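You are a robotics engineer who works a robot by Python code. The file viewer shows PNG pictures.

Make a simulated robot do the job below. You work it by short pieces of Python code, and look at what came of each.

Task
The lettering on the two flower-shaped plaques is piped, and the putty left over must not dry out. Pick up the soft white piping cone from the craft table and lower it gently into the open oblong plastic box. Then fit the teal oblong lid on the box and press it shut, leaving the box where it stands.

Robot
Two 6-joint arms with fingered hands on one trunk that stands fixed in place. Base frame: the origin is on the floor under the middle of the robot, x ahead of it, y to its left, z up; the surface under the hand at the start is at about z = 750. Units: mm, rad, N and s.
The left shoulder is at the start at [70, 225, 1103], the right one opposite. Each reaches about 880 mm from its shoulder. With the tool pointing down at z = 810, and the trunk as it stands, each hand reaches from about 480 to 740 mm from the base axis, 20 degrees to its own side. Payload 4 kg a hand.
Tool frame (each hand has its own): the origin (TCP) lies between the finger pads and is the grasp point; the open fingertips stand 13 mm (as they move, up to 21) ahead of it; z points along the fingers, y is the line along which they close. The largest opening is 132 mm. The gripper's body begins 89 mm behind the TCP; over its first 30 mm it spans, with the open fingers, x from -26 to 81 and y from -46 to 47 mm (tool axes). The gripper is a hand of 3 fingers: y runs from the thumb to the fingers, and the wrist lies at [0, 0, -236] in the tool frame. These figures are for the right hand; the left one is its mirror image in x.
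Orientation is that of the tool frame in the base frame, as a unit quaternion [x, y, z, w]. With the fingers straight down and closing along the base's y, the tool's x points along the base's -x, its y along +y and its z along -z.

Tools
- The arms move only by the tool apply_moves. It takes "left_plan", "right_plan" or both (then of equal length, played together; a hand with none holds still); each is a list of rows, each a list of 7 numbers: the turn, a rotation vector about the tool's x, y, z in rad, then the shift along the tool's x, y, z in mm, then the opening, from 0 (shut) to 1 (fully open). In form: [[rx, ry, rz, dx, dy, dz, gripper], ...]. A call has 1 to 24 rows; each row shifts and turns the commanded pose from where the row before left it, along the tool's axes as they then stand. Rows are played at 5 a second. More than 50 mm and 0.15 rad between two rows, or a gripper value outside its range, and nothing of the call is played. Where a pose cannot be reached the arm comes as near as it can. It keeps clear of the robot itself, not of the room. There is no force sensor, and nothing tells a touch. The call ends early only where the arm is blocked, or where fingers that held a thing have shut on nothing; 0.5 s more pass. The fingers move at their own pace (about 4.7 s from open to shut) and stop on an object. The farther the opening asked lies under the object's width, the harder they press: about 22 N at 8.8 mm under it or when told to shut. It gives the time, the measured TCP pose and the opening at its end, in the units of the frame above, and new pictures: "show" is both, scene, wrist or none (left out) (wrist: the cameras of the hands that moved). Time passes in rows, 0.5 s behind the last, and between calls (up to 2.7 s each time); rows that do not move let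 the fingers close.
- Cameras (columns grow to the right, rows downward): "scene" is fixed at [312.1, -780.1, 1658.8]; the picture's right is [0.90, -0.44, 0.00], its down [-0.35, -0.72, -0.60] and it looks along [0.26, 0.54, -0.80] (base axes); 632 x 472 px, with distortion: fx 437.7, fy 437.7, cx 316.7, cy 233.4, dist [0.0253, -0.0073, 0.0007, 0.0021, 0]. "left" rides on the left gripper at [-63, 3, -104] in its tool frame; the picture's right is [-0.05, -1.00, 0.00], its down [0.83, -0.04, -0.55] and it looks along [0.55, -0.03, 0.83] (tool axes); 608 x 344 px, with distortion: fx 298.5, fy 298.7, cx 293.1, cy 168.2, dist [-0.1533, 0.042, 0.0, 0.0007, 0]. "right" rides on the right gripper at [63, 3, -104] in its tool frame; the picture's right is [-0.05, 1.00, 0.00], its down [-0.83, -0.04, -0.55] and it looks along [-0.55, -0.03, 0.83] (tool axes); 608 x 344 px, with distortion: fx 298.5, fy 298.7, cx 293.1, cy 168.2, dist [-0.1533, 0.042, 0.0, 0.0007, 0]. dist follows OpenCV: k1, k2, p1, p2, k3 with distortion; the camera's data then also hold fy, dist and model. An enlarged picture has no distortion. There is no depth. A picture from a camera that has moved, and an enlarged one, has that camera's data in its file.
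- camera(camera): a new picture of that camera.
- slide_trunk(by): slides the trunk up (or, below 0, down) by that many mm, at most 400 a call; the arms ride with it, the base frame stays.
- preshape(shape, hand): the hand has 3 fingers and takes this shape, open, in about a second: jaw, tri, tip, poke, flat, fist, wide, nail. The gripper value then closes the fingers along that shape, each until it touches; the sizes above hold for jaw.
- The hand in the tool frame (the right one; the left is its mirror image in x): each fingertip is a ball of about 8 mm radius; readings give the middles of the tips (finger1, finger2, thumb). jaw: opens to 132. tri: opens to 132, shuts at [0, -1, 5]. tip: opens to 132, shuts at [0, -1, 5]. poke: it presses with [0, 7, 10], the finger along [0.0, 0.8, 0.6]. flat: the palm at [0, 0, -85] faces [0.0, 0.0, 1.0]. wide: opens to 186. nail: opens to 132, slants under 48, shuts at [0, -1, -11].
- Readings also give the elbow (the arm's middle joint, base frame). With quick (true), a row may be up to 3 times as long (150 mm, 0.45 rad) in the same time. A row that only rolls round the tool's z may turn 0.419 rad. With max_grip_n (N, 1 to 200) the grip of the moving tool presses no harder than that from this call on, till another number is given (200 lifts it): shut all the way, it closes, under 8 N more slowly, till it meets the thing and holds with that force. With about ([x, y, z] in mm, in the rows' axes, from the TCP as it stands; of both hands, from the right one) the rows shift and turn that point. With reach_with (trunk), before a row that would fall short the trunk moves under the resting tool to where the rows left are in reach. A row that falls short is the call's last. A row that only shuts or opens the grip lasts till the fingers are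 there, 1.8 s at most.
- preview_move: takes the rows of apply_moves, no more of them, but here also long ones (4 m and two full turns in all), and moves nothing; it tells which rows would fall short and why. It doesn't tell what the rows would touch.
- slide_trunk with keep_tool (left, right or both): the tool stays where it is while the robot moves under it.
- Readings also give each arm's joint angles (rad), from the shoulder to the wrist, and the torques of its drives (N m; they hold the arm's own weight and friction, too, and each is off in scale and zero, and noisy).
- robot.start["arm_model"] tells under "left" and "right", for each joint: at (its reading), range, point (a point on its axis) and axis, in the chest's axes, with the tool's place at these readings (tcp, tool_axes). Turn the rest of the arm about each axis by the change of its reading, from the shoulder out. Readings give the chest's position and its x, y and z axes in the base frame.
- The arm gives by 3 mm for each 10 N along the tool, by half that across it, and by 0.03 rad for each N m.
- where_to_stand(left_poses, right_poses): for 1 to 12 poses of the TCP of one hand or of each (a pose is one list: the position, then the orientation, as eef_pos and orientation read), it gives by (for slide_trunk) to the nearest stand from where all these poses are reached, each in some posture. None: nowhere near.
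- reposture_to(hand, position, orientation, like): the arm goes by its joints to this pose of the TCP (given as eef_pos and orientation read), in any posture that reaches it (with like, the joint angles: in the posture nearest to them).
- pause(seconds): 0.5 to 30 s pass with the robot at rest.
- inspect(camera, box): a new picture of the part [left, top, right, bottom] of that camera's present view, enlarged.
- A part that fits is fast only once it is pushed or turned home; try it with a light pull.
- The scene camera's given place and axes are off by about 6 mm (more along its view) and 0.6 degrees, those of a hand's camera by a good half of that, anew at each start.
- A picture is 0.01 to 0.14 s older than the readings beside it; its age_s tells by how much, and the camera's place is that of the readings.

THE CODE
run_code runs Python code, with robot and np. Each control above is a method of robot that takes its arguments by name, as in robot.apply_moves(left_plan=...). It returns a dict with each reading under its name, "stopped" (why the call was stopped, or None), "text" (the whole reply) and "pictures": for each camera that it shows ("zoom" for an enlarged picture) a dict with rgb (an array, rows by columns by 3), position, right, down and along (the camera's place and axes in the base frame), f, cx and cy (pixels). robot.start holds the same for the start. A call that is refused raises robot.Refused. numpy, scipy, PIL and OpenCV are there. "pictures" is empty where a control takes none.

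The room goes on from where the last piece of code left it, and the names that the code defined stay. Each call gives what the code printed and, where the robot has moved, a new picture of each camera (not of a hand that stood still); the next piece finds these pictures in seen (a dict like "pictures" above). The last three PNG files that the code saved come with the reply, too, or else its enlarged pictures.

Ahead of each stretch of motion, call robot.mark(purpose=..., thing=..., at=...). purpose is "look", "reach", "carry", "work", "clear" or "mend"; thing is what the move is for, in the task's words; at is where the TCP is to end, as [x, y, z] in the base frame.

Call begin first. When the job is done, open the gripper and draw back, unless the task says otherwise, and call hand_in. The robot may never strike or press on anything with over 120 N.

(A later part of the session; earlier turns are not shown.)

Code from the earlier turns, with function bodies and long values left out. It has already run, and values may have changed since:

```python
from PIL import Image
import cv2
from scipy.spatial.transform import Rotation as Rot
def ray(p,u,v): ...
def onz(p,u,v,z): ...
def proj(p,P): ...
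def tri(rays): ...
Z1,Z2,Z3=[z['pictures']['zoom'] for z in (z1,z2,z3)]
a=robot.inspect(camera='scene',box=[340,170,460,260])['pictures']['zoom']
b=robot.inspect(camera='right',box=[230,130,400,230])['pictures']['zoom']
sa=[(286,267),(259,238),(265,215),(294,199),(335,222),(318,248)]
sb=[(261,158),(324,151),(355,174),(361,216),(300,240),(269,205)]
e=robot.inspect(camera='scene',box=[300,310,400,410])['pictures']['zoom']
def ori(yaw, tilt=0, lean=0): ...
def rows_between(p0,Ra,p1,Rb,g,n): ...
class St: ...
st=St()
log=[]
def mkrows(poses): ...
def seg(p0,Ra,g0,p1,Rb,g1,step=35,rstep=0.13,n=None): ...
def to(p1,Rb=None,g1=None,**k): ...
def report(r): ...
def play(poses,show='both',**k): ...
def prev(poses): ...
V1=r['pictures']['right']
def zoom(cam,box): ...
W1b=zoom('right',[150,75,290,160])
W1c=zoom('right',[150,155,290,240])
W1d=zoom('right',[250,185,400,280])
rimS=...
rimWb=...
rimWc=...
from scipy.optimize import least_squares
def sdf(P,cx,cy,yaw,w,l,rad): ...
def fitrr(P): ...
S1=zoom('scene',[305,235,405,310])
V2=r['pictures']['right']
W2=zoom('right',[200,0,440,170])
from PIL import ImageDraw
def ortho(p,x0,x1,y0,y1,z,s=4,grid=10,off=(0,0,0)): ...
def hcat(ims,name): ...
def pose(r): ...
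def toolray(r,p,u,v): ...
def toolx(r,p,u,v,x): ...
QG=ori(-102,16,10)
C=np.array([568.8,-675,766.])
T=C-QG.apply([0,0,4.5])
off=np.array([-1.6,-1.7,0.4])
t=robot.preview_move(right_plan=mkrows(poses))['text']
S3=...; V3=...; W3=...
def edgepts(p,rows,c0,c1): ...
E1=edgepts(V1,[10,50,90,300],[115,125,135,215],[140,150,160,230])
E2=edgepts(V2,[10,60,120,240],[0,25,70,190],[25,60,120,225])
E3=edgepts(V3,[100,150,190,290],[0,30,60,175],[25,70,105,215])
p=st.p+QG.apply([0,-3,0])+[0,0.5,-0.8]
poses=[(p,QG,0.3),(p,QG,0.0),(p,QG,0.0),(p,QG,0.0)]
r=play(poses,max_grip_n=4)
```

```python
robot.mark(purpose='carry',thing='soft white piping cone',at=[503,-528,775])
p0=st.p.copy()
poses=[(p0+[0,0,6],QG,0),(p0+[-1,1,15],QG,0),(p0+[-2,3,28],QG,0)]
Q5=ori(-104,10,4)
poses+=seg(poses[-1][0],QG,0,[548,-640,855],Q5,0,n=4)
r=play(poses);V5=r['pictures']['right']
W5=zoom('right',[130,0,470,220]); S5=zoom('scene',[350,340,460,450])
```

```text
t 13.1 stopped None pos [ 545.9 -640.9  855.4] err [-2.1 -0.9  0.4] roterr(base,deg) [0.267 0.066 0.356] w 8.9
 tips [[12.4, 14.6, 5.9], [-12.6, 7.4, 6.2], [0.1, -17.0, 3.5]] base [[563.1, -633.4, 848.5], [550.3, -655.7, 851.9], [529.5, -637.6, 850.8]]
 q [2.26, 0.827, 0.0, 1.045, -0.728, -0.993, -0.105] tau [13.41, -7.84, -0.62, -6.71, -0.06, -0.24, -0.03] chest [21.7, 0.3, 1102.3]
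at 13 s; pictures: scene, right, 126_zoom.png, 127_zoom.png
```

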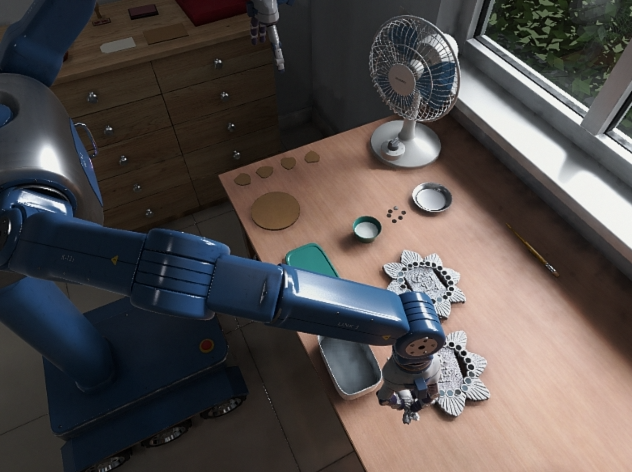

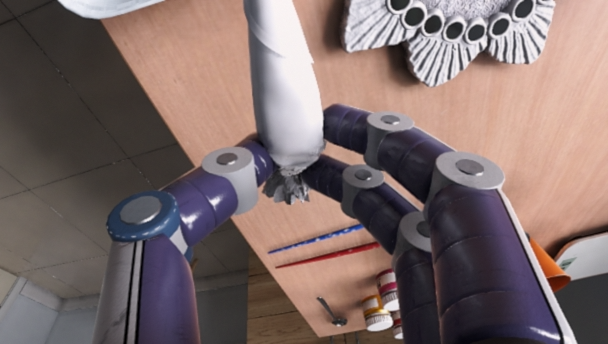

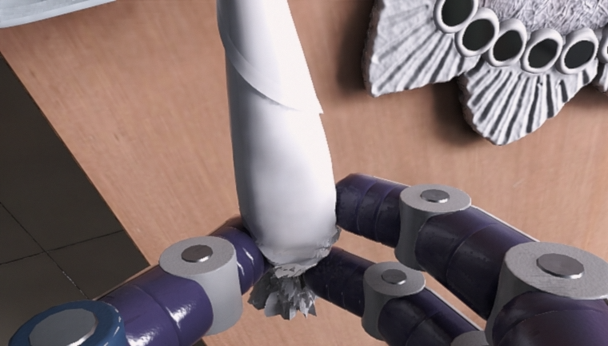

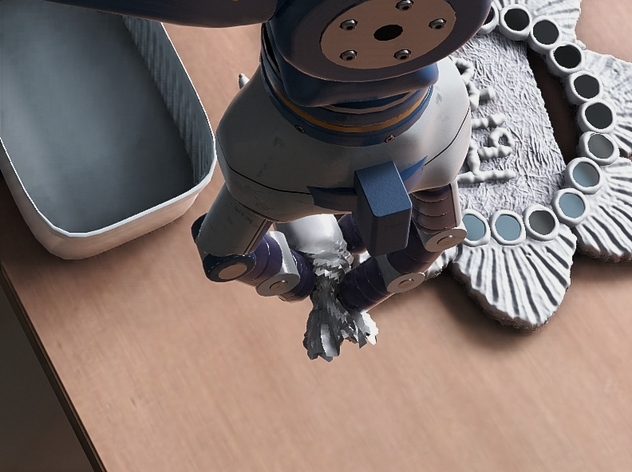

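```python
r0=robot.start;r1,r2,r3,r4,r5=log[:5]
obs=[] # (key, pic, reading or None, uv)
for i,(p,q) in enumerate(zip(sa,sb)): obs+= [(f'd{i}',a,None,p),(f'd{i}',b,r0,q)]
obs+=[('pet',W1d,r1,(230,184)),('pet',W2,r2,(306,112)),('pet',W3,r3,(331,106)),('pet',W5,r5,(374,94)),('pet',Z3,None,(341,205)),('tip',Z3,None,(219,67)),('tip',W1d,r1,(197,68))]
ref=[(342,47),(317,78),(318,115),(327,140),(348,160),(377,171),(415,183),(453,187),(497,184),(538,167),(580,150)]
RP=np.array([onz(W1d,*u,768) for u in ref])
for i,u in enumerate(ref): obs.append((f'm{i}',W1d,r1,u))
for pic,rr,L,o in [(Z3,None,[(353,50),(387,80),(428,101),(473,107),(521,106),(568,99),(609,75)],(11.5,-5,0)),(W2,r2,[(465,42),(503,67),(548,80),(595,85)],(0,0,0)),(W5,r5,[(452,36),(489,51),(536,58),(583,50)],(0,0,0))]:
    for u in L:
        dd=np.linalg.norm(RP-(onz(pic,*u,768)-o),axis=1);i=dd.argmin();print(i,dd[i].round(1),end='; ')
        if dd[i]<7: obs.append((f'm{i}',pic,rr,u))
def tipsb(r): P,R=pose(r);return R.apply(r['right_fingertips'])+P
known=[(W3,r3,uv,t) for uv,t in zip([(414,186),(406,265),(166,237)],tipsb(r3))]+[(S1,None,uv,t) for uv,t in zip([(497,126),(540,176),(120,344)],tipsb(r1))]+[(S3,None,uv,t) for uv,t in zip([(394,185),(422,243),(246,279)],tipsb(r3))]
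known+=[(W2,r2,(432,250),tipsb(r2)[0])]
def corr(p,rr,cal):
    q=dict(p)
    if rr is None: dR=Rot.from_rotvec(cal[9:12]);dt=cal[6:9]
    else:
        R=pose(rr)[1];dR=Rot.from_rotvec(R.apply(cal[3:6]));dt=R.apply(cal[:3])
    q['position']=np.array(p['position'])+dt
    for k in('right','down','along'):q[k]=dR.apply(p[k])
    return q
def BA():
    keys=sorted({o[0] for o in obs if sum(o2[0]==o[0] for o2 in obs)>1})
    X0=[tri([ray(o[1],*o[3]) for o in obs if o[0]==k])[0] for k in keys]
    def res(x):
        cal=x[:12];X=dict(zip(keys,x[12:].reshape(-1,3)));out=[cal[:3]/3,cal[3:6]/.005,cal[6:9]/6,cal[9:]/.009]
        for k,p,rr,uv in obs:
            if k in X: o,d=ray(corr(p,rr,cal),*uv);out.append(np.cross(X[k]-o,d)/1.0)
        for p,rr,uv,t in known: o,d=ray(corr(p,rr,cal),*uv);out.append(np.cross(t-o,d)/1.0)
        out.append([(X[k][2]-752)/3 for k in keys if k[0]=='d'])
        return np.concatenate(out)
    s=least_squares(res,np.r_[np.zeros(12),np.ravel(X0)],x_scale=np.r_[[1]*3,[.005]*3,[1]*3,[.002]*3,np.ones(3*len(keys))])
    print('\nrms',np.std(s.fun),'wrist',s.x[:3],np.degrees(s.x[3:6]),'scene',s.x[6:9],np.degrees(s.x[9:12]))
    return s.x[:12],dict(zip(keys,s.x[12:].reshape(-1,3)))
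cal,XX=BA();print(XX['d0'],XX['pet'],XX['tip'],XX['m5'])
for zz in (798,801,804):
    print(zz,'S',fitrr(np.array([onz(corr(e,None,cal),*p,zz) for p in rimS])),'\n    W',fitrr(np.array([onz(corr(W1b,r1,cal),*p,zz) for p in rimWb]+[onz(corr(W1c,r1,cal),*p,zz) for p in rimWc])))
c5=corr(V5,r5,cal)
for uv,x in [((139,208),12),((227,158),10.5),((471,167),23),((391,119),21.5),((364,174),-2.5)]: print('joint',toolx(r5,c5,*uv,x))
o,d=toolray(r5,corr(S5,None,cal),242,75)
for zt in (-5,0,5,10,15,20): print('tip?',o+d*(zt-o[2])/d[2])
for uv in [(254,0),(283,140),(290,215),(283,300)]:
    o,d=toolray(r5,corr(W5,r5,cal),*uv);print('axis',o+d*(2-o[2])/d[2])
for uv in [(305,352),(376,335),(338,355)]:
    o,d=toolray(r5,corr(S5,None,cal),*uv);print('tail',o+d*(4-o[2])/d[2])
```

```text
2 4.2; 3 3.9; 4 3.8; 5 4.6; 6 2.6; 7 3.6; 8 3.1; 4 2.7; 5 4.0; 6 1.5; 7 1.5; 4 9.5; 5 7.6; 6 5.0; 7 3.8; 
rms 0.4750346343091448 wrist [ 0.36  -4.819 -0.25 ] [-0.051  0.006 -0.215] scene [-2.154  3.379 -8.797] [ 0.435  0.627 -0.442]
[ 799.601 -224.569  751.985] [ 584.384 -646.365  760.815] [ 573.995 -589.39   755.146] [ 639.134 -640.972  765.171]
798 S (array([ 506.912, -499.955,   -4.17 ,   92.279,  152.783,   26.802]), np.float64(0.6473944069929246)) 
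    W (array([ 503.291, -505.716,   -4.317,   94.481,  156.219,   27.718]), np.float64(0.6186567978988547))
801 S (array([ 506.219, -500.93 ,   -4.17 ,   91.954,  152.245,   26.707]), np.float64(0.6451148581748168)) 
    W (array([ 504.144, -503.326,   -4.317,   93.188,  154.081,   27.339]), np.float64(0.6101915248421327))
804 S (array([ 505.525, -501.904,   -4.17 ,   91.629,  151.707,   26.613]), np.float64(0.6428353093567587)) 
    W (array([ 504.998, -500.936,   -4.317,   91.895,  151.943,   26.96 ]), np.float64(0.6017262517879322))
joint [ 12.    -45.693 -44.417]
joint [ 10.5   -25.858 -17.689]
joint [ 23.     40.226 -46.836]
joint [ 21.5    29.153 -15.566]
joint [ -2.5    22.864 -12.011]
tip? [88.183 -7.046 -5.   ]
tip? [90.873 -6.128  0.   ]
tip? [93.562 -5.21   5.   ]
tip? [96.252 -4.292 10.   ]
tip? [98.941 -3.375 15.   ]
tip? [101.631  -2.457  20.   ]
axis [59.598 -8.978  2.   ]
axis [29.915 -4.713  2.   ]
axis [ 9.179 -4.057  2.   ]
axis [-20.299  -7.786   2.   ]
tail [-28.808 -21.965   4.   ]
tail [-29.952   7.172   4.   ]
tail [-33.355 -10.002   4.   ]
at 13 s; pictures: none, as the robot has not moved
```

```python
c3=corr(V3,r3,cal);c2=corr(V2,r2,cal)
J3=[toolx(r3,c3,*uv,x) for uv,x in [((109,219),12),((193,161),10.5),((513,174),23),((435,121),21.5)]];print(np.array(J3))
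J5=[toolx(r5,c5,*uv,x) for uv,x in [((139,208),12),((227,158),10.5),((471,167),23),((391,119),21.5)]]
print('radii',toolx(r5,c5,107,222,11)-J5[0],toolx(r5,c5,177,205,11)-J5[0],toolx(r5,c5,202,165,9.5)-J5[1],toolx(r5,c5,506,178,22)-J5[2],toolx(r5,c5,414,123,20.5)-J5[3])
def hand_spheres(yt,y1,y2):
    S=[]
    for x,yy,ya,yb,im,idd,zt in [(0,yt,17,31.5,0,1,3.7),(12,y1,14.6,30.7,2,3,5.5),(-12,y2,14.6,30.7,2,3,5.5)]:
        t=(yy-ya)/(yb-ya);m=J5[im]+(J3[im]-J5[im])*t;d_=J5[idd]+(J3[idd]-J5[idd])*t
        m=np.array([x,m[1],m[2]]);d_=np.array([x,d_[1],d_[2]]);tp=np.array([x,-yy if x==0 else yy,zt])
        for s in np.linspace(0,1,7): S.append([*(tp+(d_-tp)*s),8+s]);S.append([*(d_+(m-d_)*s),9+s*1.5])
        for dx in(-4,4): S.append([*(m+[dx,0,0]),11])
    return np.array(S)
coneS=np.array([[85,-8,-7,3],[60,-7,-3.5,8],[35,-5,0,12],[10,-3.5,2,15],[-25,-15,3,8],[-25,0,3,8]])
BX=dict(c=np.array([505.1,-501.2]),yaw=np.radians(-4.25),z=804.)
def clear(S,P,R,w=88,l=148,rad=25):
    X=R.apply(S[:,:3])+P;s=-sdf(X,*BX['c'],BX['yaw'],w,l,rad);h=X[:,2]-BX['z']
    dist=np.where(h>0,np.hypot(np.maximum(s,0),h),s)
    return dist-S[:,3],X[:,2]-S[:,3]-752
from scipy.optimize import minimize
for wopen in (24,28,32):
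  H=np.vstack([hand_spheres(17,14.6,7.5),hand_spheres(*[wopen/2+8.3]*3)])
  for y0 in (-94,-70,-120):
    def cons(x):
        R=ori(*x[3:]);a1,a2=clear(H,x[:3],R);b1,b2=clear(coneS,x[:3],R,81,139,22)
        return np.r_[a1-1.5,a2-2,b1-3,b2]
    s=minimize(lambda x:(ori(*x[3:]).apply([22,-4,1])+x[:3])[2]+0.005*x[5]**2,[503,-528,790,y0,20,0],constraints={'type':'ineq','fun':cons},bounds=[(None,None)]*3+[(y0-15,y0+15) if y0!=-94 else (-95,-93),(5,32),(-15,15)],method='SLSQP')
    print(wopen,s.x.round(1),round(s.fun,1),s.success)
```

```text
[[ 12.    -53.699 -46.581]
 [ 10.5   -38.381 -15.848]
 [ 23.     50.605 -47.781]
 [ 21.5    44.418 -14.202]]
radii [-1.    -8.074 -4.429] [-1.    10.221  2.114] [-1.    -8.485 -2.191] [-1.     7.486 -3.734] [-1.     7.426 -1.395]
24 [ 501.3 -527.9  791.5  -93.    29.8    2.3] 779.6 True
24 [ 500.8 -527.8  787.2  -75.7   27.2   -4.3] 776.6 True
24 [ 496.6 -527.5  791.7 -117.6   29.7    5.3] 779.7 True
28 [ 499.  -527.7  794.5  -93.    32.    -0. ] 782.0 True
28 [ 503.6 -528.   790.9  -73.4   29.5    0.7] 779.1 True
28 [ 497.2 -527.6  795.1 -120.9   31.9    8.7] 782.5 True
32 [ 500.5 -527.8  798.8  -93.    32.     4.3] 786.2 True
32 [ 504.4 -528.1  793.5  -72.5   31.4    1.7] 781.1 True
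32 [ 496.8 -527.5  798.3 -120.8   32.     8.8] 785.6 True
at 13 s; pictures: none, as the robot has not moved
```

```python
def hand_spheres(yt,y1,y2):
    S=[]
    for x,yy,ya,yb,im,idd,zt in [(0,yt,17,31.5,0,1,3.7),(12,y1,14.6,30.7,2,3,5.5),(-12,y2,14.6,30.7,2,3,5.5)]:
        t=(yy-ya)/(yb-ya);m=J5[im]+(J3[im]-J5[im])*t;d_=J5[idd]+(J3[idd]-J5[idd])*t
        m=np.array([x,m[1],m[2]]);d_=np.array([x,d_[1],d_[2]]);tp=np.array([x,-yy if x==0 else yy,zt]);k=1.1 if x==0 else 1
        for s in np.linspace(0,1,9): S.append([*(tp+(d_-tp)*s),k*(7.8+.4*s)]);S.append([*(d_+(m-d_)*s),k*(8.2+s*.6)])
        for dx in(-4,4): S.append([*(m+[dx,0,0]),9*k])
    return np.array(S)
for wopen in (22,26,30,34):
    H=np.vstack([hand_spheres(17,14.6,7.5),hand_spheres(*[wopen/2+8.3]*3)])
    def cons(x):
        R=ori(*x[3:]);a1,a2=clear(H,x[:3],R,88.5,148.5);b1,b2=clear(coneS,x[:3],R,82,140,22)
        return np.r_[a1-1,a2-2,b1-3,b2]
    s=minimize(lambda x:(ori(*x[3:]).apply([22,-4,1])+x[:3])[2]+0.01*x[5]**2,[503,-528,790,-72,20,0],constraints={'type':'ineq','fun':cons},bounds=[(None,None)]*3+[(-90,-50),(5,32),(-15,15)],method='SLSQP')
    print(wopen,s.x.round(1),round(s.fun,1),s.success,'tip',ori(*s.x[3:]).apply(coneS[0,:3])+s.x[:3],'cam corner',ori(*s.x[3:]).apply([81,0,-89])+s.x[:3])
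ce=corr(W1c,r1,cal)
print('floor',[onz(ce,*uv,752).round(1).tolist() for uv in [(190,10),(210,90),(255,155),(360,166),(470,157),(503,100),(505,10)]])
prev([([503,-528,850],ori(-72,22,0),0),([503,-528,785],ori(-72,26,0),0)])
```

```text
22 [ 503.5 -528.   783.   -73.8   24.    -2.1] 773.3 True tip [ 473.6 -452.8  755. ] cam corner [ 475.961 -421.288  831.193]
26 [ 502.7 -528.   786.4  -74.1   26.5   -2.3] 775.9 True tip [ 473.525 -453.812  755.   ] cam corner [ 475.41  -419.073  829.791]
30 [ 504.2 -528.1  790.2  -72.7   29.     0.8] 778.6 True tip [ 473.336 -456.358  755.   ] cam corner [ 469.097 -419.627  828.735]
34 [ 504.3 -528.1  792.6  -72.3   30.8    1.5] 780.4 True tip [ 473.238 -457.675  755.   ] cam corner [ 467.15  -419.12   827.667]
floor [[461.2, -510.0, 752.0], [459.7, -538.1, 752.0], [466.7, -564.2, 752.0], [496.9, -571.8, 752.0], [530.6, -571.5, 752.0], [542.9, -549.9, 752.0], [546.6, -517.6, 752.0]]
every row is in reach
right fingertips at the last pose, as now bent (base frame): [[513.0, -517.0, 775.0], [514.0, -540.0, 784.0], [487.0, -536.0, 781.0]]
at 13 s; pictures: scene
```

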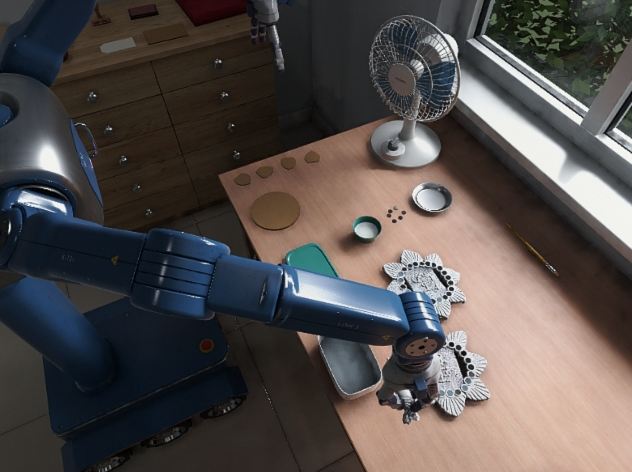

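```python
QP=ori(-75,25,-1);off=np.array([-1.2,-1.0,0.4])
poses=to([506,-535,852],QP,0,step=25,rstep=0.1)
poses+=[(np.array([503.3,-528,z])-off,QP,0) for z in (842,828,815,806)]
r=play(poses);V6=r['pictures']['right'];r6=r
S6=zoom('scene',[300,305,420,425])
print(clear(hand_spheres(17,14.6,7.5),*pose(r))[0].min())
```

```text
t 15.6 stopped None pos [ 503.2 -529.4  805.4] err [-1.3 -2.4 -0.2] roterr(base,deg) [ 0.187 -0.083 -0.11 ] w 8.9
 tips [[12.4, 14.6, 5.9], [-12.6, 7.4, 6.2], [0.1, -17.0, 3.5]] base [[515.0, -517.3, 794.6], [513.9, -541.1, 805.0], [487.0, -535.0, 802.4]]
 q [2.44, 0.812, 0.0, 1.784, -1.59, -0.822, 0.426] tau [12.25, -6.93, -0.39, -4.4, -0.37, -0.44, 0.03] chest [21.9, -0.0, 1102.3]
15.139492819176947
at 16 s; pictures: scene, right, 132_zoom.png
```

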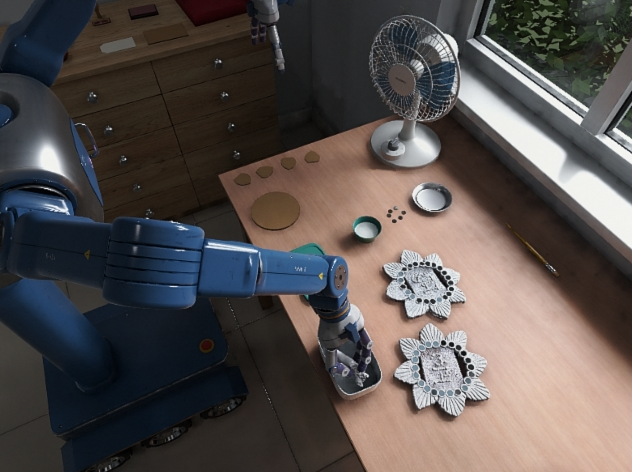

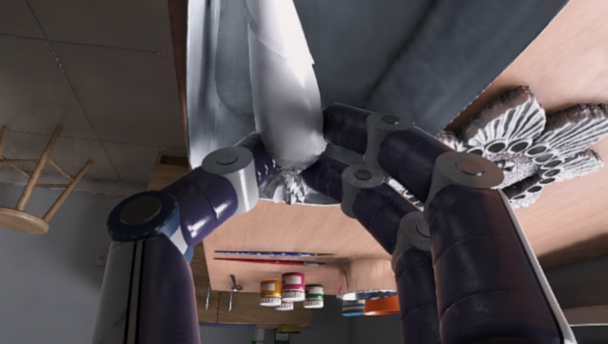

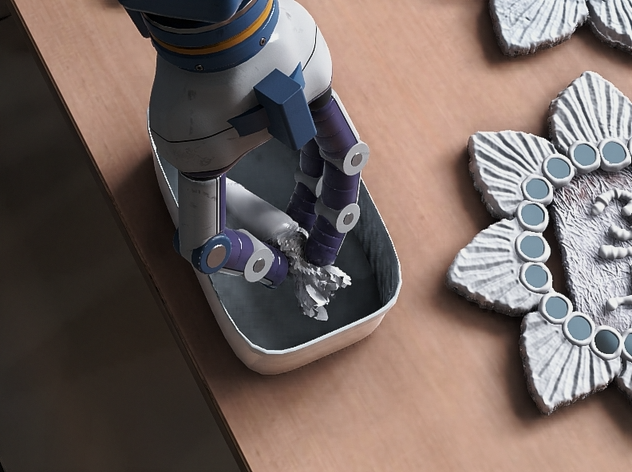

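```python
def rr_pts(c,yaw,w,l,rad,z,n=12):
    P=[]
    for k,(sx,sy) in enumerate([(1,1),(-1,1),(-1,-1),(1,-1)]):
        for t in np.linspace(0,np.pi/2,n)+k*np.pi/2: P.append([sx*(w/2-rad)+rad*np.cos(t),sy*(l/2-rad)+rad*np.sin(t)])
    P=np.array(P+[P[0]]);P=np.vstack([np.linspace(P[i],P[i+1],max(1,int(np.linalg.norm(P[i+1]-P[i])/3)),endpoint=False) for i in range(len(P)-1)])
    c_,s_=np.cos(yaw),np.sin(yaw);return np.c_[c[0]+P[:,0]*c_-P[:,1]*s_,c[1]+P[:,0]*s_+P[:,1]*c_,np.full(len(P),z)]
def overlay(p,sets,name,s=2):
    im=Image.fromarray(p['rgb'].astype(np.uint8)).resize((p['rgb'].shape[1]*s,p['rgb'].shape[0]*s),Image.BICUBIC);dr=ImageDraw.Draw(im)
    for P,col in sets:
        D=P-p['position'];ok=(D@p['along'])/np.linalg.norm(D,axis=1)>0.55
        for u,v in (proj(p,P[ok])+.5)*s-.5: dr.ellipse([u-1,v-1,u+1,v+1],fill=col)
    im.save(name)
c6=corr(V6,r6,cal)
overlay(c6,[(rr_pts(BX['c'],BX['yaw'],91.8,151.8,26.8,804),'red')],'o.png')
for zz in (802,804,806):
    P=np.array([onz(c6,*uv,zz) for uv in [(187,5),(186,80),(188,150),(564,5),(500,72),(445,127),(320,205)]]);print(zz,sdf(P,*BX['c'],BX['yaw'],91.8,151.8,26.8))
```

```text
802 [ 1.926  1.924  1.431 -0.316  1.021  2.173  3.642]
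804 [ 1.525  1.523  1.045 -2.385 -1.235 -0.115 -0.751]
806 [ 1.125  1.123  0.658 -4.421 -3.49  -2.403 -5.119]
at 16 s; pictures: o.png
```

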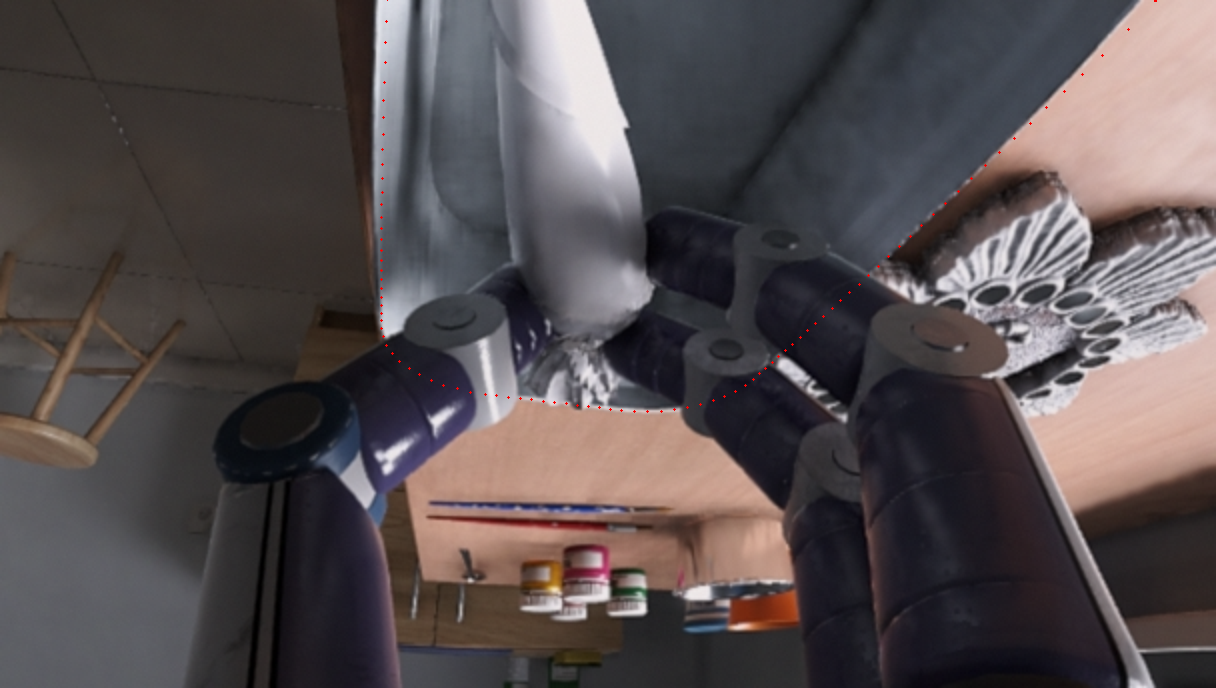

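```python
BX['z']=803.;BX['c']=np.array([504.4,-501.5])
b0=st.p+[-0.6,0.6,0];at=lambda z:np.array([b0[0],b0[1],z])
poses=[(at(z),QP,0) for z in (798,791,786,783,782)]+[(at(782),QP,g) for g in (0.0,0.11,0.14,0.17)]
r=play(poses);V7=r['pictures']['right'];r7=r
S7=zoom('scene',[300,305,420,425])
```

```text
t 18.5 stopped None pos [ 502.8 -526.6  783.6] err [-1.1 -0.2  1.6] roterr(base,deg) [0.163 0.109 0.012] w 23.5
 tips [[12.1, 19.4, 4.8], [-11.6, 15.2, 4.3], [0.3, -18.3, 3.5]] base [[519.2, -513.1, 773.8], [520.6, -534.7, 784.3], [485.3, -532.4, 780.6]]
 q [2.367, 0.785, 0.0, 1.763, -1.604, -0.768, 0.466] tau [10.89, -5.84, -0.86, -3.53, 0.17, 0.07, 0.17] chest [21.3, 0.6, 1102.4]
at 19 s; pictures: scene, right, 135_zoom.png
```

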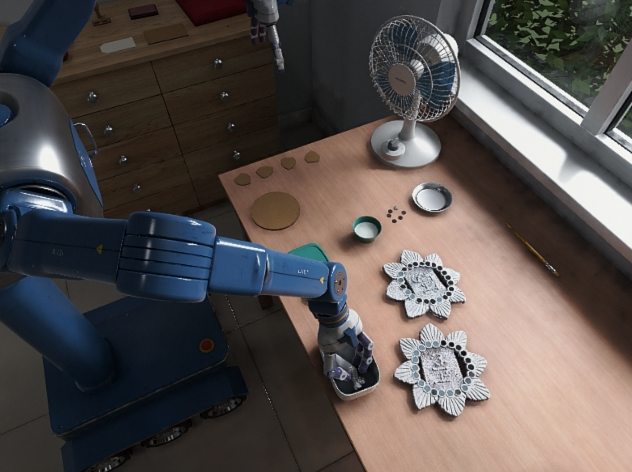

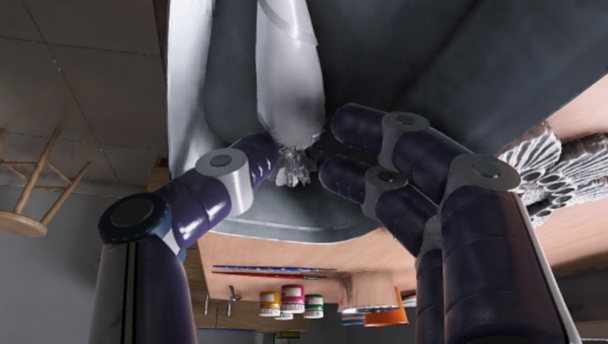

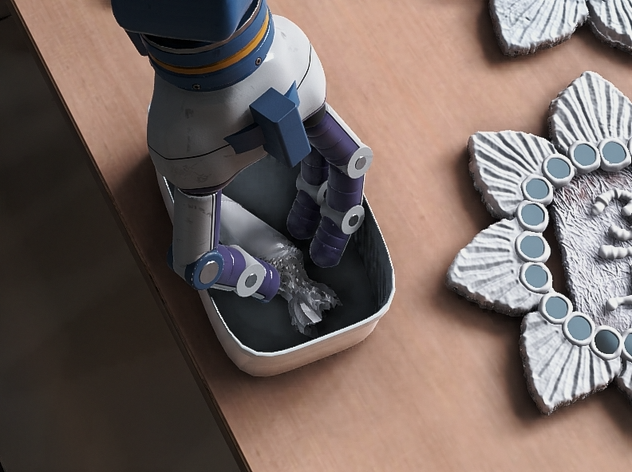

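```python
cz=corr(Z2,None,cal)
Image.fromarray(Z2['rgb']).crop((160,70,470,390)).resize((1240,1280),Image.BICUBIC).save('l.png')
top=[(177,148),(182,132),(195,123),(230,108),(270,92),(300,84),(318,86),(340,103),(370,142),(400,193),(430,245),(446,275),(449,295)]
bot=[(447,315),(432,331),(390,350),(350,368),(320,376),(300,373)]
for h in (758,760,762):
    print(h,fitrr(np.array([onz(cz,*p,h) for p in top]+[onz(cz,*p,750) for p in bot])))
```

```text
758 (array([ 542.232, -271.02 ,   -0.263,   94.74 ,  161.271,   25.424]), np.float64(0.6662431090874931))
760 (array([ 541.998, -271.687,   -0.078,   93.963,  159.899,   24.704]), np.float64(0.693712445497252))
762 (array([ 541.766, -272.358,    0.102,   93.19 ,  158.533,   23.982]), np.float64(0.7342717488955589))
at 19 s; pictures: l.png
```

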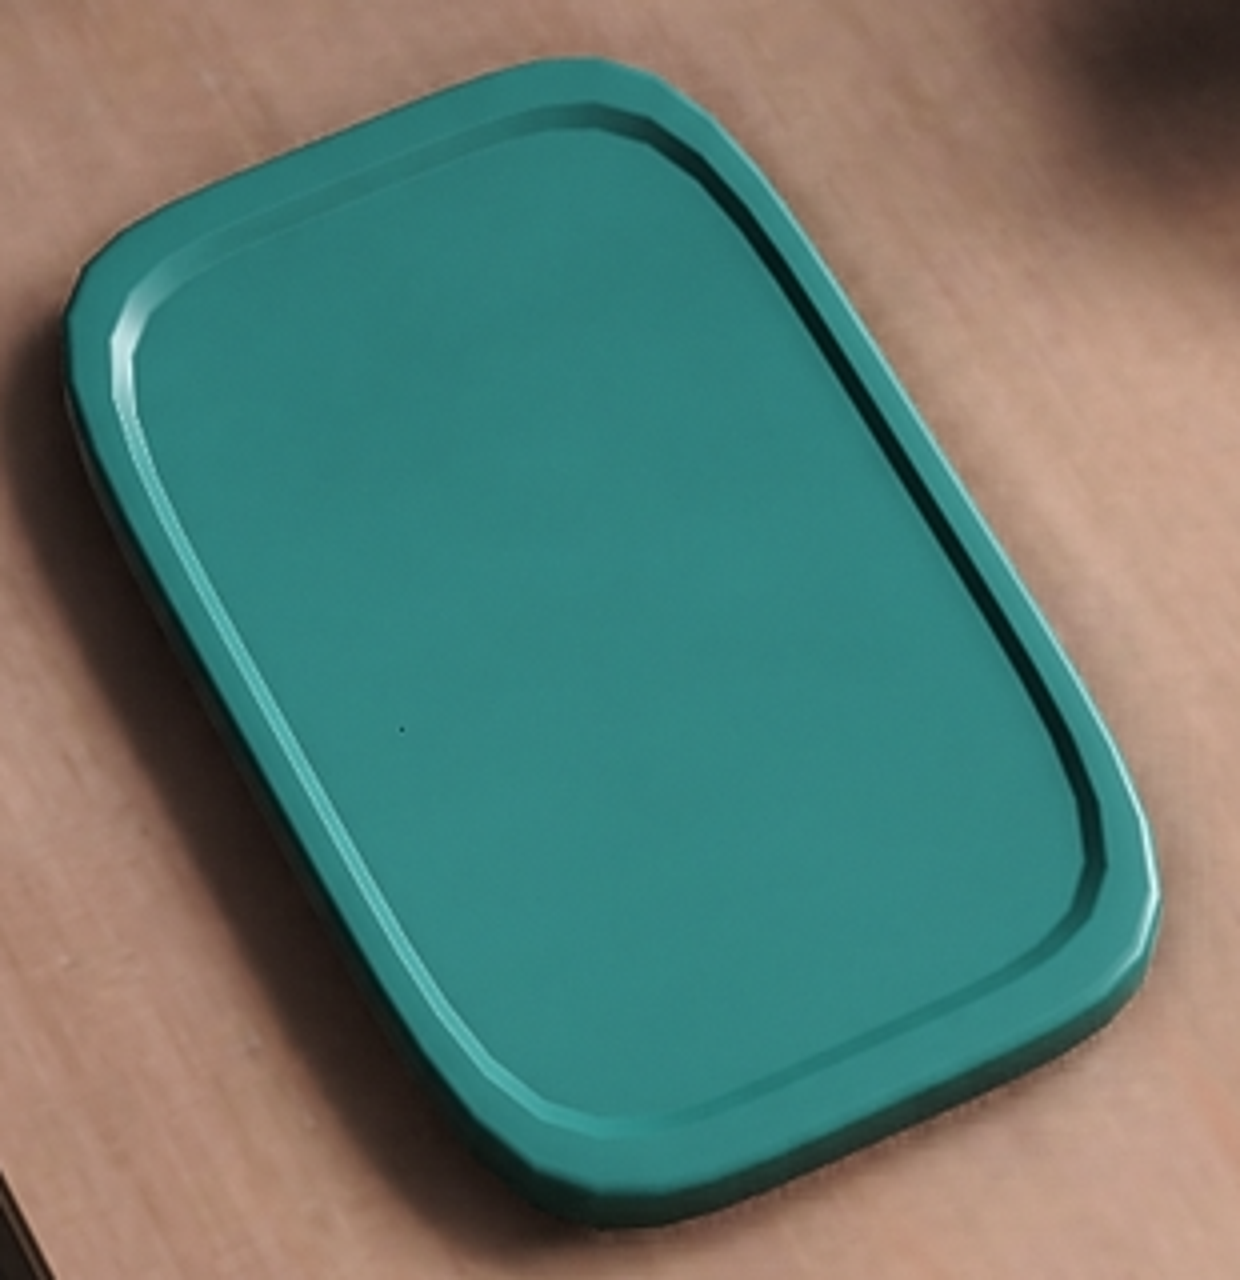

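```python
robot.mark(purpose='clear',thing='soft white piping cone',at=[505,-525,835])
p0=st.p.copy()
poses=[(p0+[0.8,0,5],QP,.17),(p0+[1,0,14],QP,.17),(p0+[1,1,30],QP,.2),(p0+[1,3,52],QP,.26)]
r=play(poses,show='wrist');V8=r['pictures']['right'];r8=r
robot.mark(purpose='reach',thing='teal oblong lid',at=[542,-272,763])
QL=ori(-90,0,0)
poses=to([520,-420,850],ori(-81,15,0),0.55,n=6)
poses+=seg(*poses[-1],[543,-266,825],QL,0.88,n=8)
r=play(poses);V9=r['pictures']['right'];r9=r
Image.fromarray(V8['rgb']).save('v8.png')
S9=zoom('scene',[300,310,400,410]);Image.fromarray(S9['rgb']).save('s9.png')
```

```text
t 19.9 stopped None pos [ 503.3 -523.   834.2] err [-1.6  0.4  0.2] roterr(base,deg) [ 0.364 -0.22  -0.072] w 35.9
 tips [[11.4, 24.7, 5.7], [-12.0, 26.2, 5.0], [0.6, -27.4, 4.4]] base [[525.1, -509.1, 824.0], [531.9, -529.0, 834.4], [477.1, -531.1, 830.2]]
 q [2.525, 0.822, 0.0, 1.81, -1.559, -0.883, 0.384] tau [11.94, -7.47, -0.3, -4.64, -0.26, -0.49, 0.0] chest [21.6, 0.4, 1102.3]
t 23.3 stopped None pos [ 542.  -266.9  825.8] err [-1.  -0.9  0.8] roterr(base,deg) [ 0.324 -0.162 -0.162] w 115.7
 tips [[12.5, 66.7, 4.7], [-11.8, 66.1, 5.7], [0.2, -66.7, 4.1]] base [[608.7, -254.6, 821.4], [608.1, -278.9, 820.2], [475.3, -266.5, 821.5]]
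 q [2.377, 0.145, 0.0, 1.761, -0.176, -0.597, 0.045] tau [15.21, -0.21, -0.83, -5.25, 0.04, -0.24, -0.01] chest [21.7, -0.3, 1102.3]
at 23 s; pictures: scene, right, v8.png, s9.png
```

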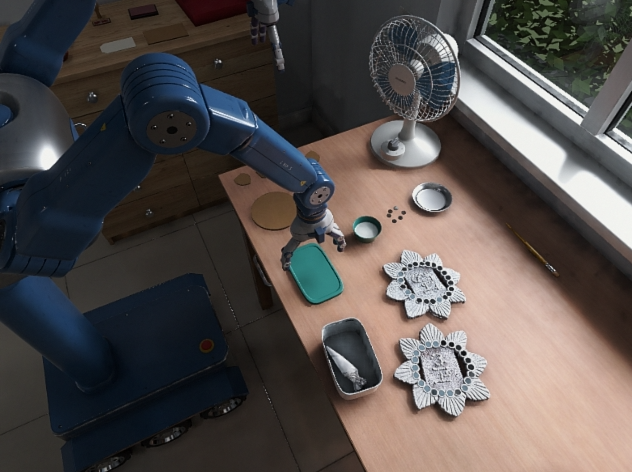

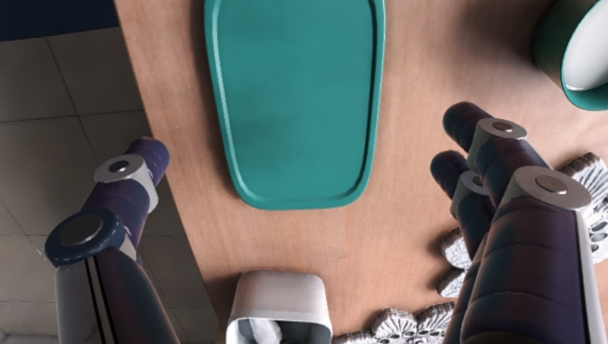

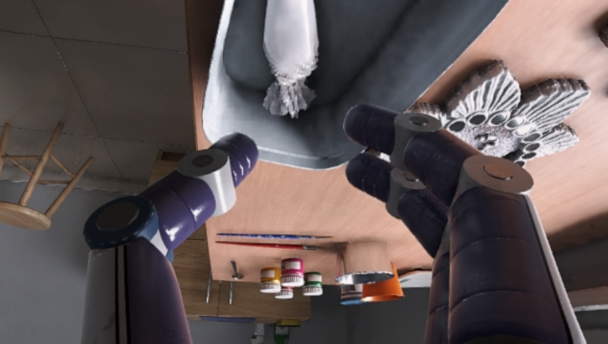

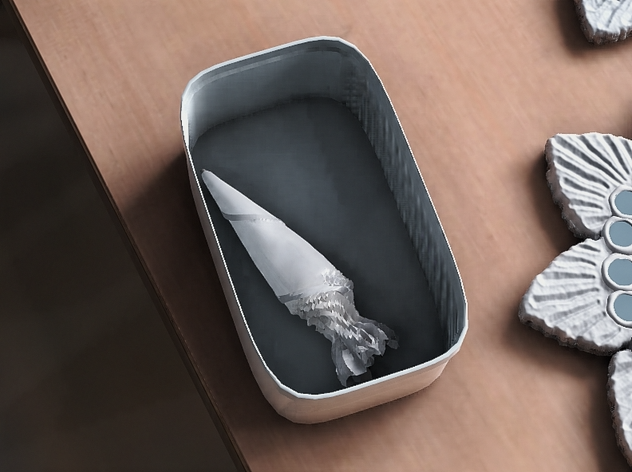

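```python
from scipy.ndimage import map_coordinates
def refine(p,c,yaw,w,l,rad,z,score,span=6,minv=0):
    A=rr_pts(c,yaw,w,l,rad,z);t=np.roll(A,-1,0)-np.roll(A,1,0);n=np.c_[t[:,1],-t[:,0],0*t[:,0]];n/=np.linalg.norm(n,axis=1)[:,None]
    ss=np.arange(-span,span+.01,.1);out=[];Hh,Ww=score.shape
    for P,N in zip(A,n):
        D=P-p['position']
        if D@p['along']/np.linalg.norm(D)<.55: continue
        uv=proj(p,P+ss[:,None]*N)
        if uv.min()<1 or uv[:,0].max()>Ww-2 or uv[:,1].max()>Hh-2: continue
        v=map_coordinates(score,[uv[:,1],uv[:,0]],order=1);g=-np.gradient(cv2.GaussianBlur(v[None],(0,0),4,borderType=cv2.BORDER_REPLICATE)[0]);i=g.argmax()
        if 3<i<len(ss)-4 and g[i]>minv: out.append(uv[i])
    return np.array(out)
def teal(p): im=p['rgb'].astype(float);return np.clip((im[...,1]-im[...,0])/(im[...,1]+im[...,0]+10),-.1,.25)
def fitrr(P,x0=None,fix=None):
    x0=np.array(x0 if x0 is not None else [*P[:,:2].mean(0),0,95,155,25],float)
    n=3 if fix else 6
    s=least_squares(lambda x:sdf(P,*x,*x0[n:]),x0[:n],loss='soft_l1',f_scale=.7);x=np.r_[s.x,x0[n:]];x[2]=np.degrees(x[2]);return x,np.median(np.abs(s.fun)).round(2)
def onzs(p,U,z): return np.array([onz(p,*u,z) for u in U])
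c9=corr(V9,r9,cal);cs9=corr(S9,None,cal);c8=corr(V8,r8,cal)
UL=refine(c9,[542,-272],0,95,158,27,759,teal(V9),8);ULs=refine(cz,[542,-272],0,95,158,27,757,teal(Z2),8)
for zz in (756,758,760,762):
    print(zz,'W',fitrr(onzs(c9,UL,zz),[542,-272,0,95,156,27]),'S',fitrr(onzs(cz,ULs,zz)))
rim9=[(181,103),(187,87),(200,73),(240,57),(290,42),(322,36),(340,37),(362,54),(385,95),(412,155),(437,215),(458,272),(467,305),(467,325),(459,345),(442,360),(400,375),(360,388),(325,397),(300,397),(280,387),(260,360),(238,310),(215,250),(195,192),(185,155),(180,122)]
print('box S',fitrr(onzs(cs9,rim9,803)),' was',fitrr(onzs(corr(e,None,cal),rimS,803)))
rim8=[(219,5),(210,60),(203,105),(203,128),(207,139),(275,163),(310,169),(338,166),(360,155),(415,102),(460,52),(503,5)]
print('box W8',fitrr(onzs(c8,rim8,803),[508,-503,-.15,92.2,152.5,27],True))
print('near end W9',onzs(c9,[(226,335),(232,322),(244,317),(280,319),(315,322),(329,328),(333,340)],803))
hcat([ortho(c9,480,605,-365,-180,760),ortho(cz,480,605,-365,-180,760)],'o.png')
hcat([ortho(c8,440,580,-595,-410,803),ortho(cs9,440,580,-595,-410,803),ortho(c9,440,580,-595,-410,803)],'o2.png')
```

```text
756 W (array([ 540.711, -274.826,   -0.245,  100.274,  158.452,   29.784]), np.float64(0.21)) S (array([ 542.023, -271.567,   -0.491,   98.772,  164.578,   29.613]), np.float64(0.22))
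758 W (array([ 540.716, -273.994,   -0.245,   99.102,  156.604,   29.436]), np.float64(0.21)) S (array([ 541.504, -272.698,   -0.491,   98.551,  164.21 ,   29.547]), np.float64(0.22))
760 W (array([ 540.722, -273.162,   -0.244,   97.929,  154.757,   29.089]), np.float64(0.21)) S (array([ 540.984, -273.828,   -0.491,   98.33 ,  163.842,   29.48 ]), np.float64(0.22))
762 W (array([ 540.727, -272.331,   -0.244,   96.757,  152.909,   28.742]), np.float64(0.21)) S (array([ 540.465, -274.958,   -0.491,   98.108,  163.474,   29.414]), np.float64(0.22))
box S (array([ 510.066, -503.34 ,   -9.257,   92.071,  151.19 ,   27.532]), np.float64(0.39))  was (array([ 505.756, -501.522,   -4.211,   91.776,  151.787,   26.394]), np.float64(0.31))
box W8 (array([ 507.52 , -501.5  ,   -7.753,   92.2  ,  152.5  ,   27.   ]), np.float64(0.22))
near end W9 [[ 470.695 -455.429  803.   ]
 [ 480.259 -432.803  803.   ]
 [ 491.444 -424.892  803.   ]
 [ 519.805 -428.797  803.   ]
 [ 547.617 -435.336  803.   ]
 [ 559.238 -446.427  803.   ]
 [ 563.399 -468.871  803.   ]]
at 23 s; pictures: o.png, o2.png
```

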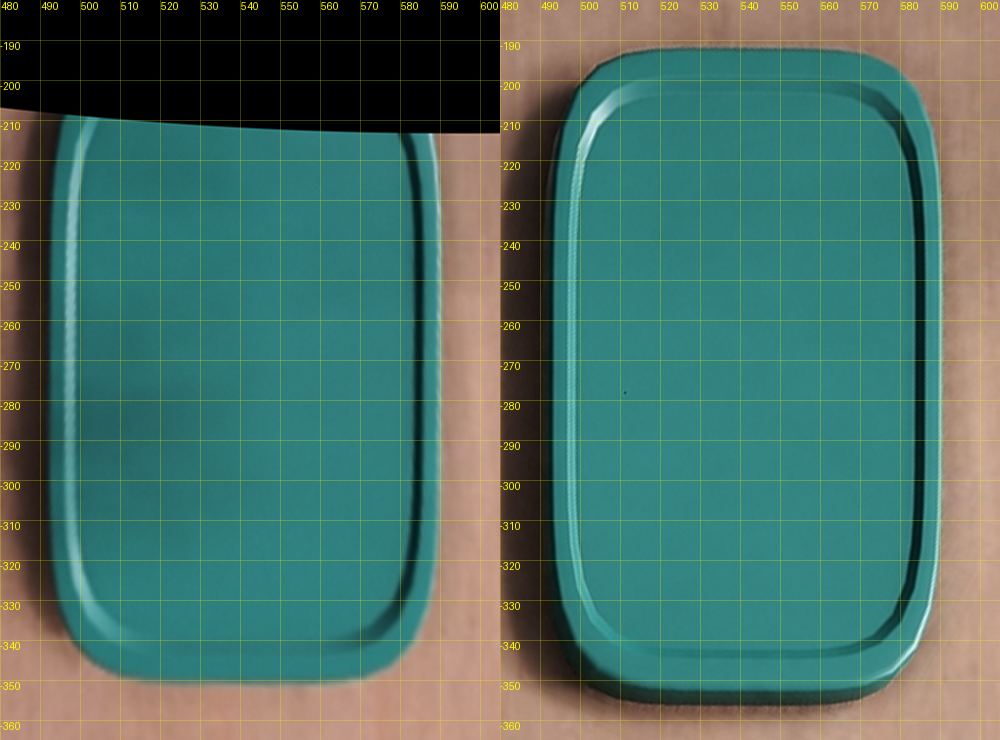

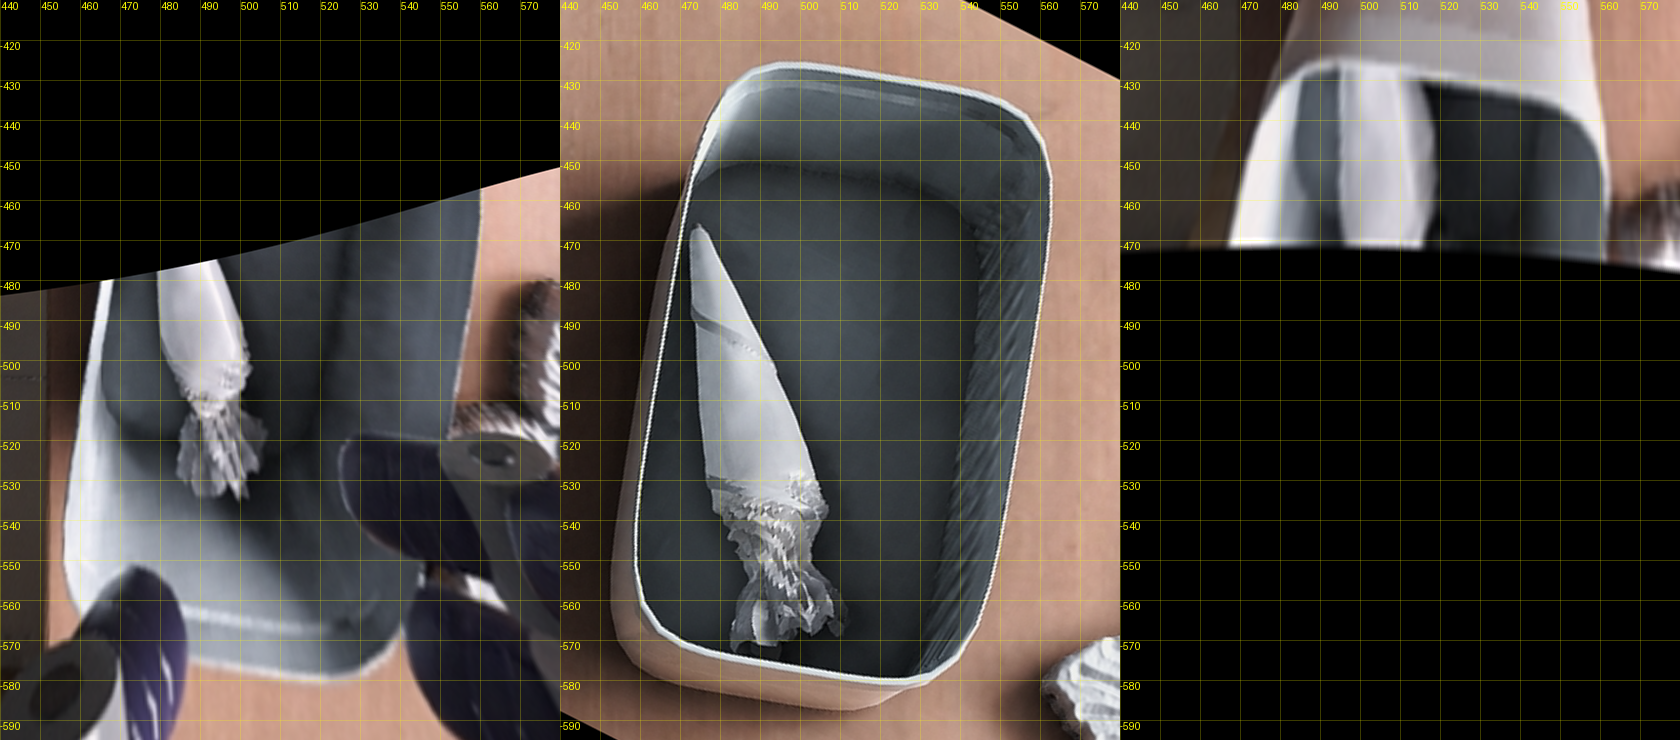

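```python
QL=ori(-90.2,0,0)
T=np.array([541.8,-270.8,762.6])
poses=to(T+[0,0,14],QL,0.83,n=3)+[(T+[0,0,6],QL,.83),(T+[0,0,2],QL,.83),(T,QL,.83)]
r=play(poses);V10=r['pictures']['right'];r10=r
S10=zoom('scene',[265,225,365,325])
```

```text
t 24.9 stopped None pos [ 541.6 -272.1  763.9] err [-0.2 -1.3  1.3] roterr(base,deg) [ 0.324 -0.163  0.038] w 109.3
 tips [[11.7, 63.6, 5.0], [-12.5, 63.7, 5.1], [-0.4, -64.3, 3.9]] base [[605.2, -260.6, 759.1], [605.3, -284.8, 758.9], [477.3, -272.3, 759.8]]
 q [2.225, 0.157, 0.0, 1.721, -0.19, -0.483, 0.044] tau [14.86, 0.42, -0.58, -4.71, -0.04, -0.27, 0.04] chest [21.6, 0.3, 1102.4]
at 25 s; pictures: scene, right, 142_zoom.png
```

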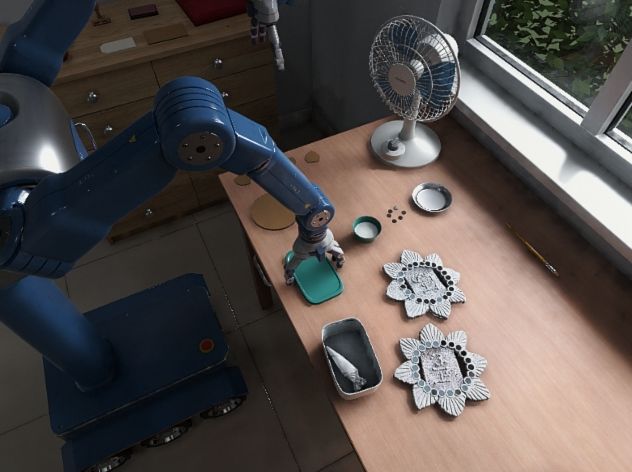

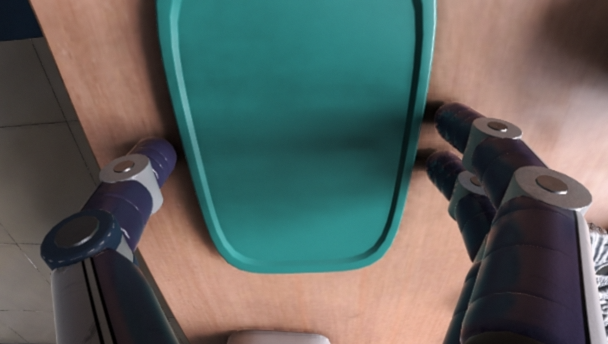

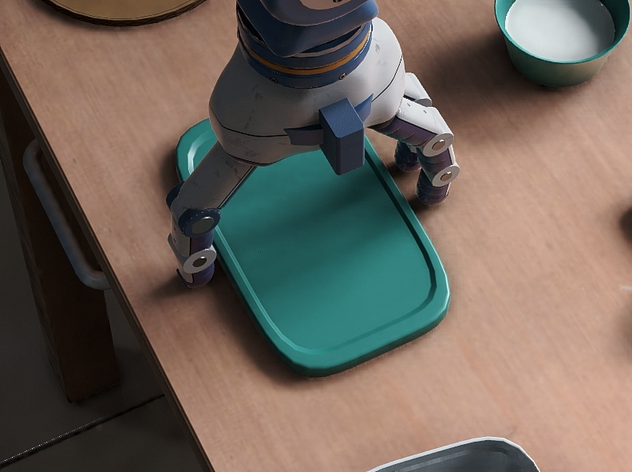

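```python
c10=corr(V10,r10,cal);UL10=refine(c10,[541,-272],0,97,158,29,760,teal(V10),5)
for zz in (758,760,762): print(zz,fitrr(onzs(c10,UL10,zz),[542,-272,0,95,156,27]),fitrr(onzs(c10,UL10,zz),[542,-272,0,97.6,160,29.3],True),fitrr(onzs(c9,UL,zz),[542,-272,0,97.6,160,29.3],True))
p=st.p+[0,0,-1.4]
r=play([(p,QL,.80),(p,QL,.6),(p,QL,.6)],max_grip_n=10);V11=r['pictures']['right'];r11=r
S11=zoom('scene',[265,225,365,325])
```

```text
758 (array([ 538.905, -275.263,   -0.293,  100.468,  157.341,   29.775]), np.float64(0.22)) (array([ 538.893, -274.144,   -0.133,   97.6  ,  160.   ,   29.3  ]), np.float64(1.29)) (array([ 540.735, -272.444,   -0.237,   97.6  ,  160.   ,   29.3  ]), np.float64(0.71))
760 (array([ 538.903, -274.042,   -0.293,   98.631,  154.472,   29.236]), np.float64(0.21)) (array([ 538.943, -271.391,   -0.301,   97.6  ,  160.   ,   29.3  ]), np.float64(0.52)) (array([ 540.739, -270.616,   -0.26 ,   97.6  ,  160.   ,   29.3  ]), np.float64(0.34))
762 (array([ 538.902, -272.82 ,   -0.292,   96.795,  151.602,   28.697]), np.float64(0.21)) (array([ 538.984, -268.62 ,   -0.389,   97.6  ,  160.   ,   29.3  ]), np.float64(0.38)) (array([ 540.761, -268.782,   -0.29 ,   97.6  ,  160.   ,   29.3  ]), np.float64(0.28))
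t 26.0 stopped None pos [ 540.9 -271.6  763.1] err [-0.9 -0.8  1.9] roterr(base,deg) [ 0.243 -0.244  0.038] w 100.2
 tips [[12.1, 57.2, 6.8], [-11.4, 57.2, 6.0], [-0.4, -56.8, 5.0]] base [[598.2, -259.6, 756.6], [598.1, -283.1, 757.3], [484.1, -271.8, 757.9]]
 q [2.227, 0.157, 0.0, 1.721, -0.19, -0.485, 0.045] tau [12.49, -0.69, -0.4, -3.59, -0.01, -0.22, -0.01] chest [21.4, -0.3, 1102.0]
at 26 s; pictures: scene, right, 145_zoom.png
```

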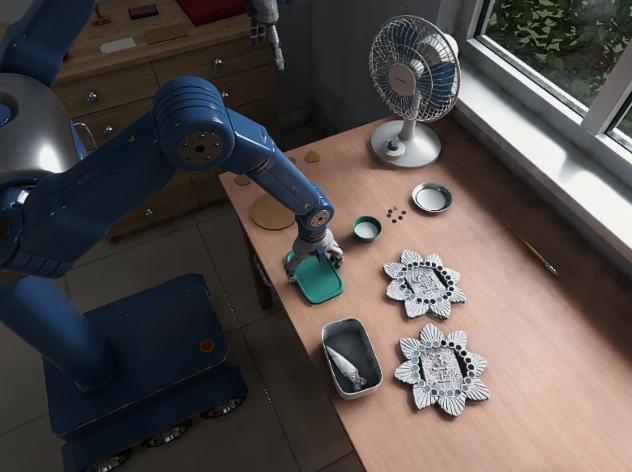

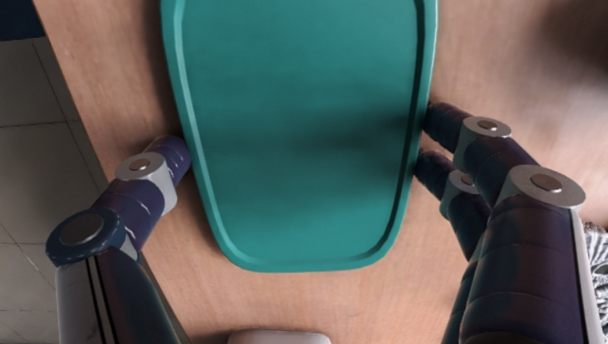

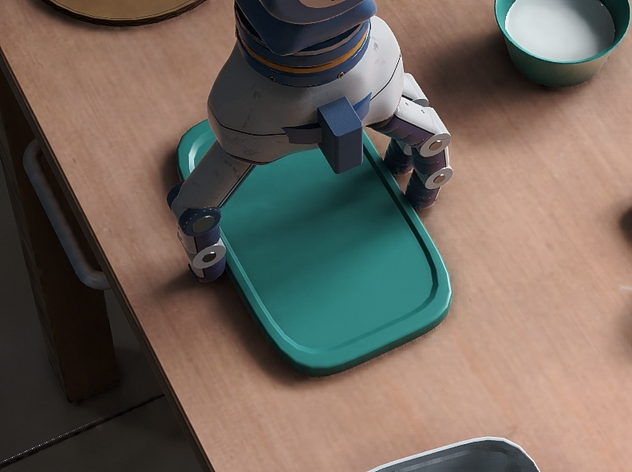

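```python
robot.mark(purpose='carry',thing='teal oblong lid',at=[510,-503,810])
p0=st.p.copy();QB=ori(-99.0,0,0)
poses=[(p0+[0,0,7],QL,.6),(p0+[0,0,17],QL,.6),(p0+[-1,-6,36],QL,.6),(p0+[-3,-20,58],ori(-91),.6),(p0+[-7,-45,73],ori(-92),.6)]
poses+=seg(*poses[-1],[513,-485,836],QB,.6,step=30)
poses+=[(np.array([511,-499,832.]),QB,.6),(np.array([510.6,-501.5,825.]),QB,.6)]
r=play(poses);V12=r['pictures']['right'];r12=r
S12=zoom('scene',[300,310,400,410])
```

```text
t 29.7 stopped None pos [ 508.9 -502.5  824. ] err [-1.7 -1.  -1. ] roterr(base,deg) [ 0.485 -0.038  0.078] w 98.2
 tips [[11.9, 57.3, 5.1], [-11.4, 57.2, 6.0], [0.5, -56.5, 3.8]] base [[567.4, -499.6, 819.0], [563.6, -522.6, 817.9], [453.2, -493.2, 820.2]]
 q [2.459, 0.86, 0.0, 1.524, -0.826, -0.899, 0.106] tau [11.7, -8.77, -0.31, -5.54, 0.06, -0.17, 0.02] chest [21.5, 0.1, 1102.2]
at 30 s; pictures: scene, right, 148_zoom.png
```

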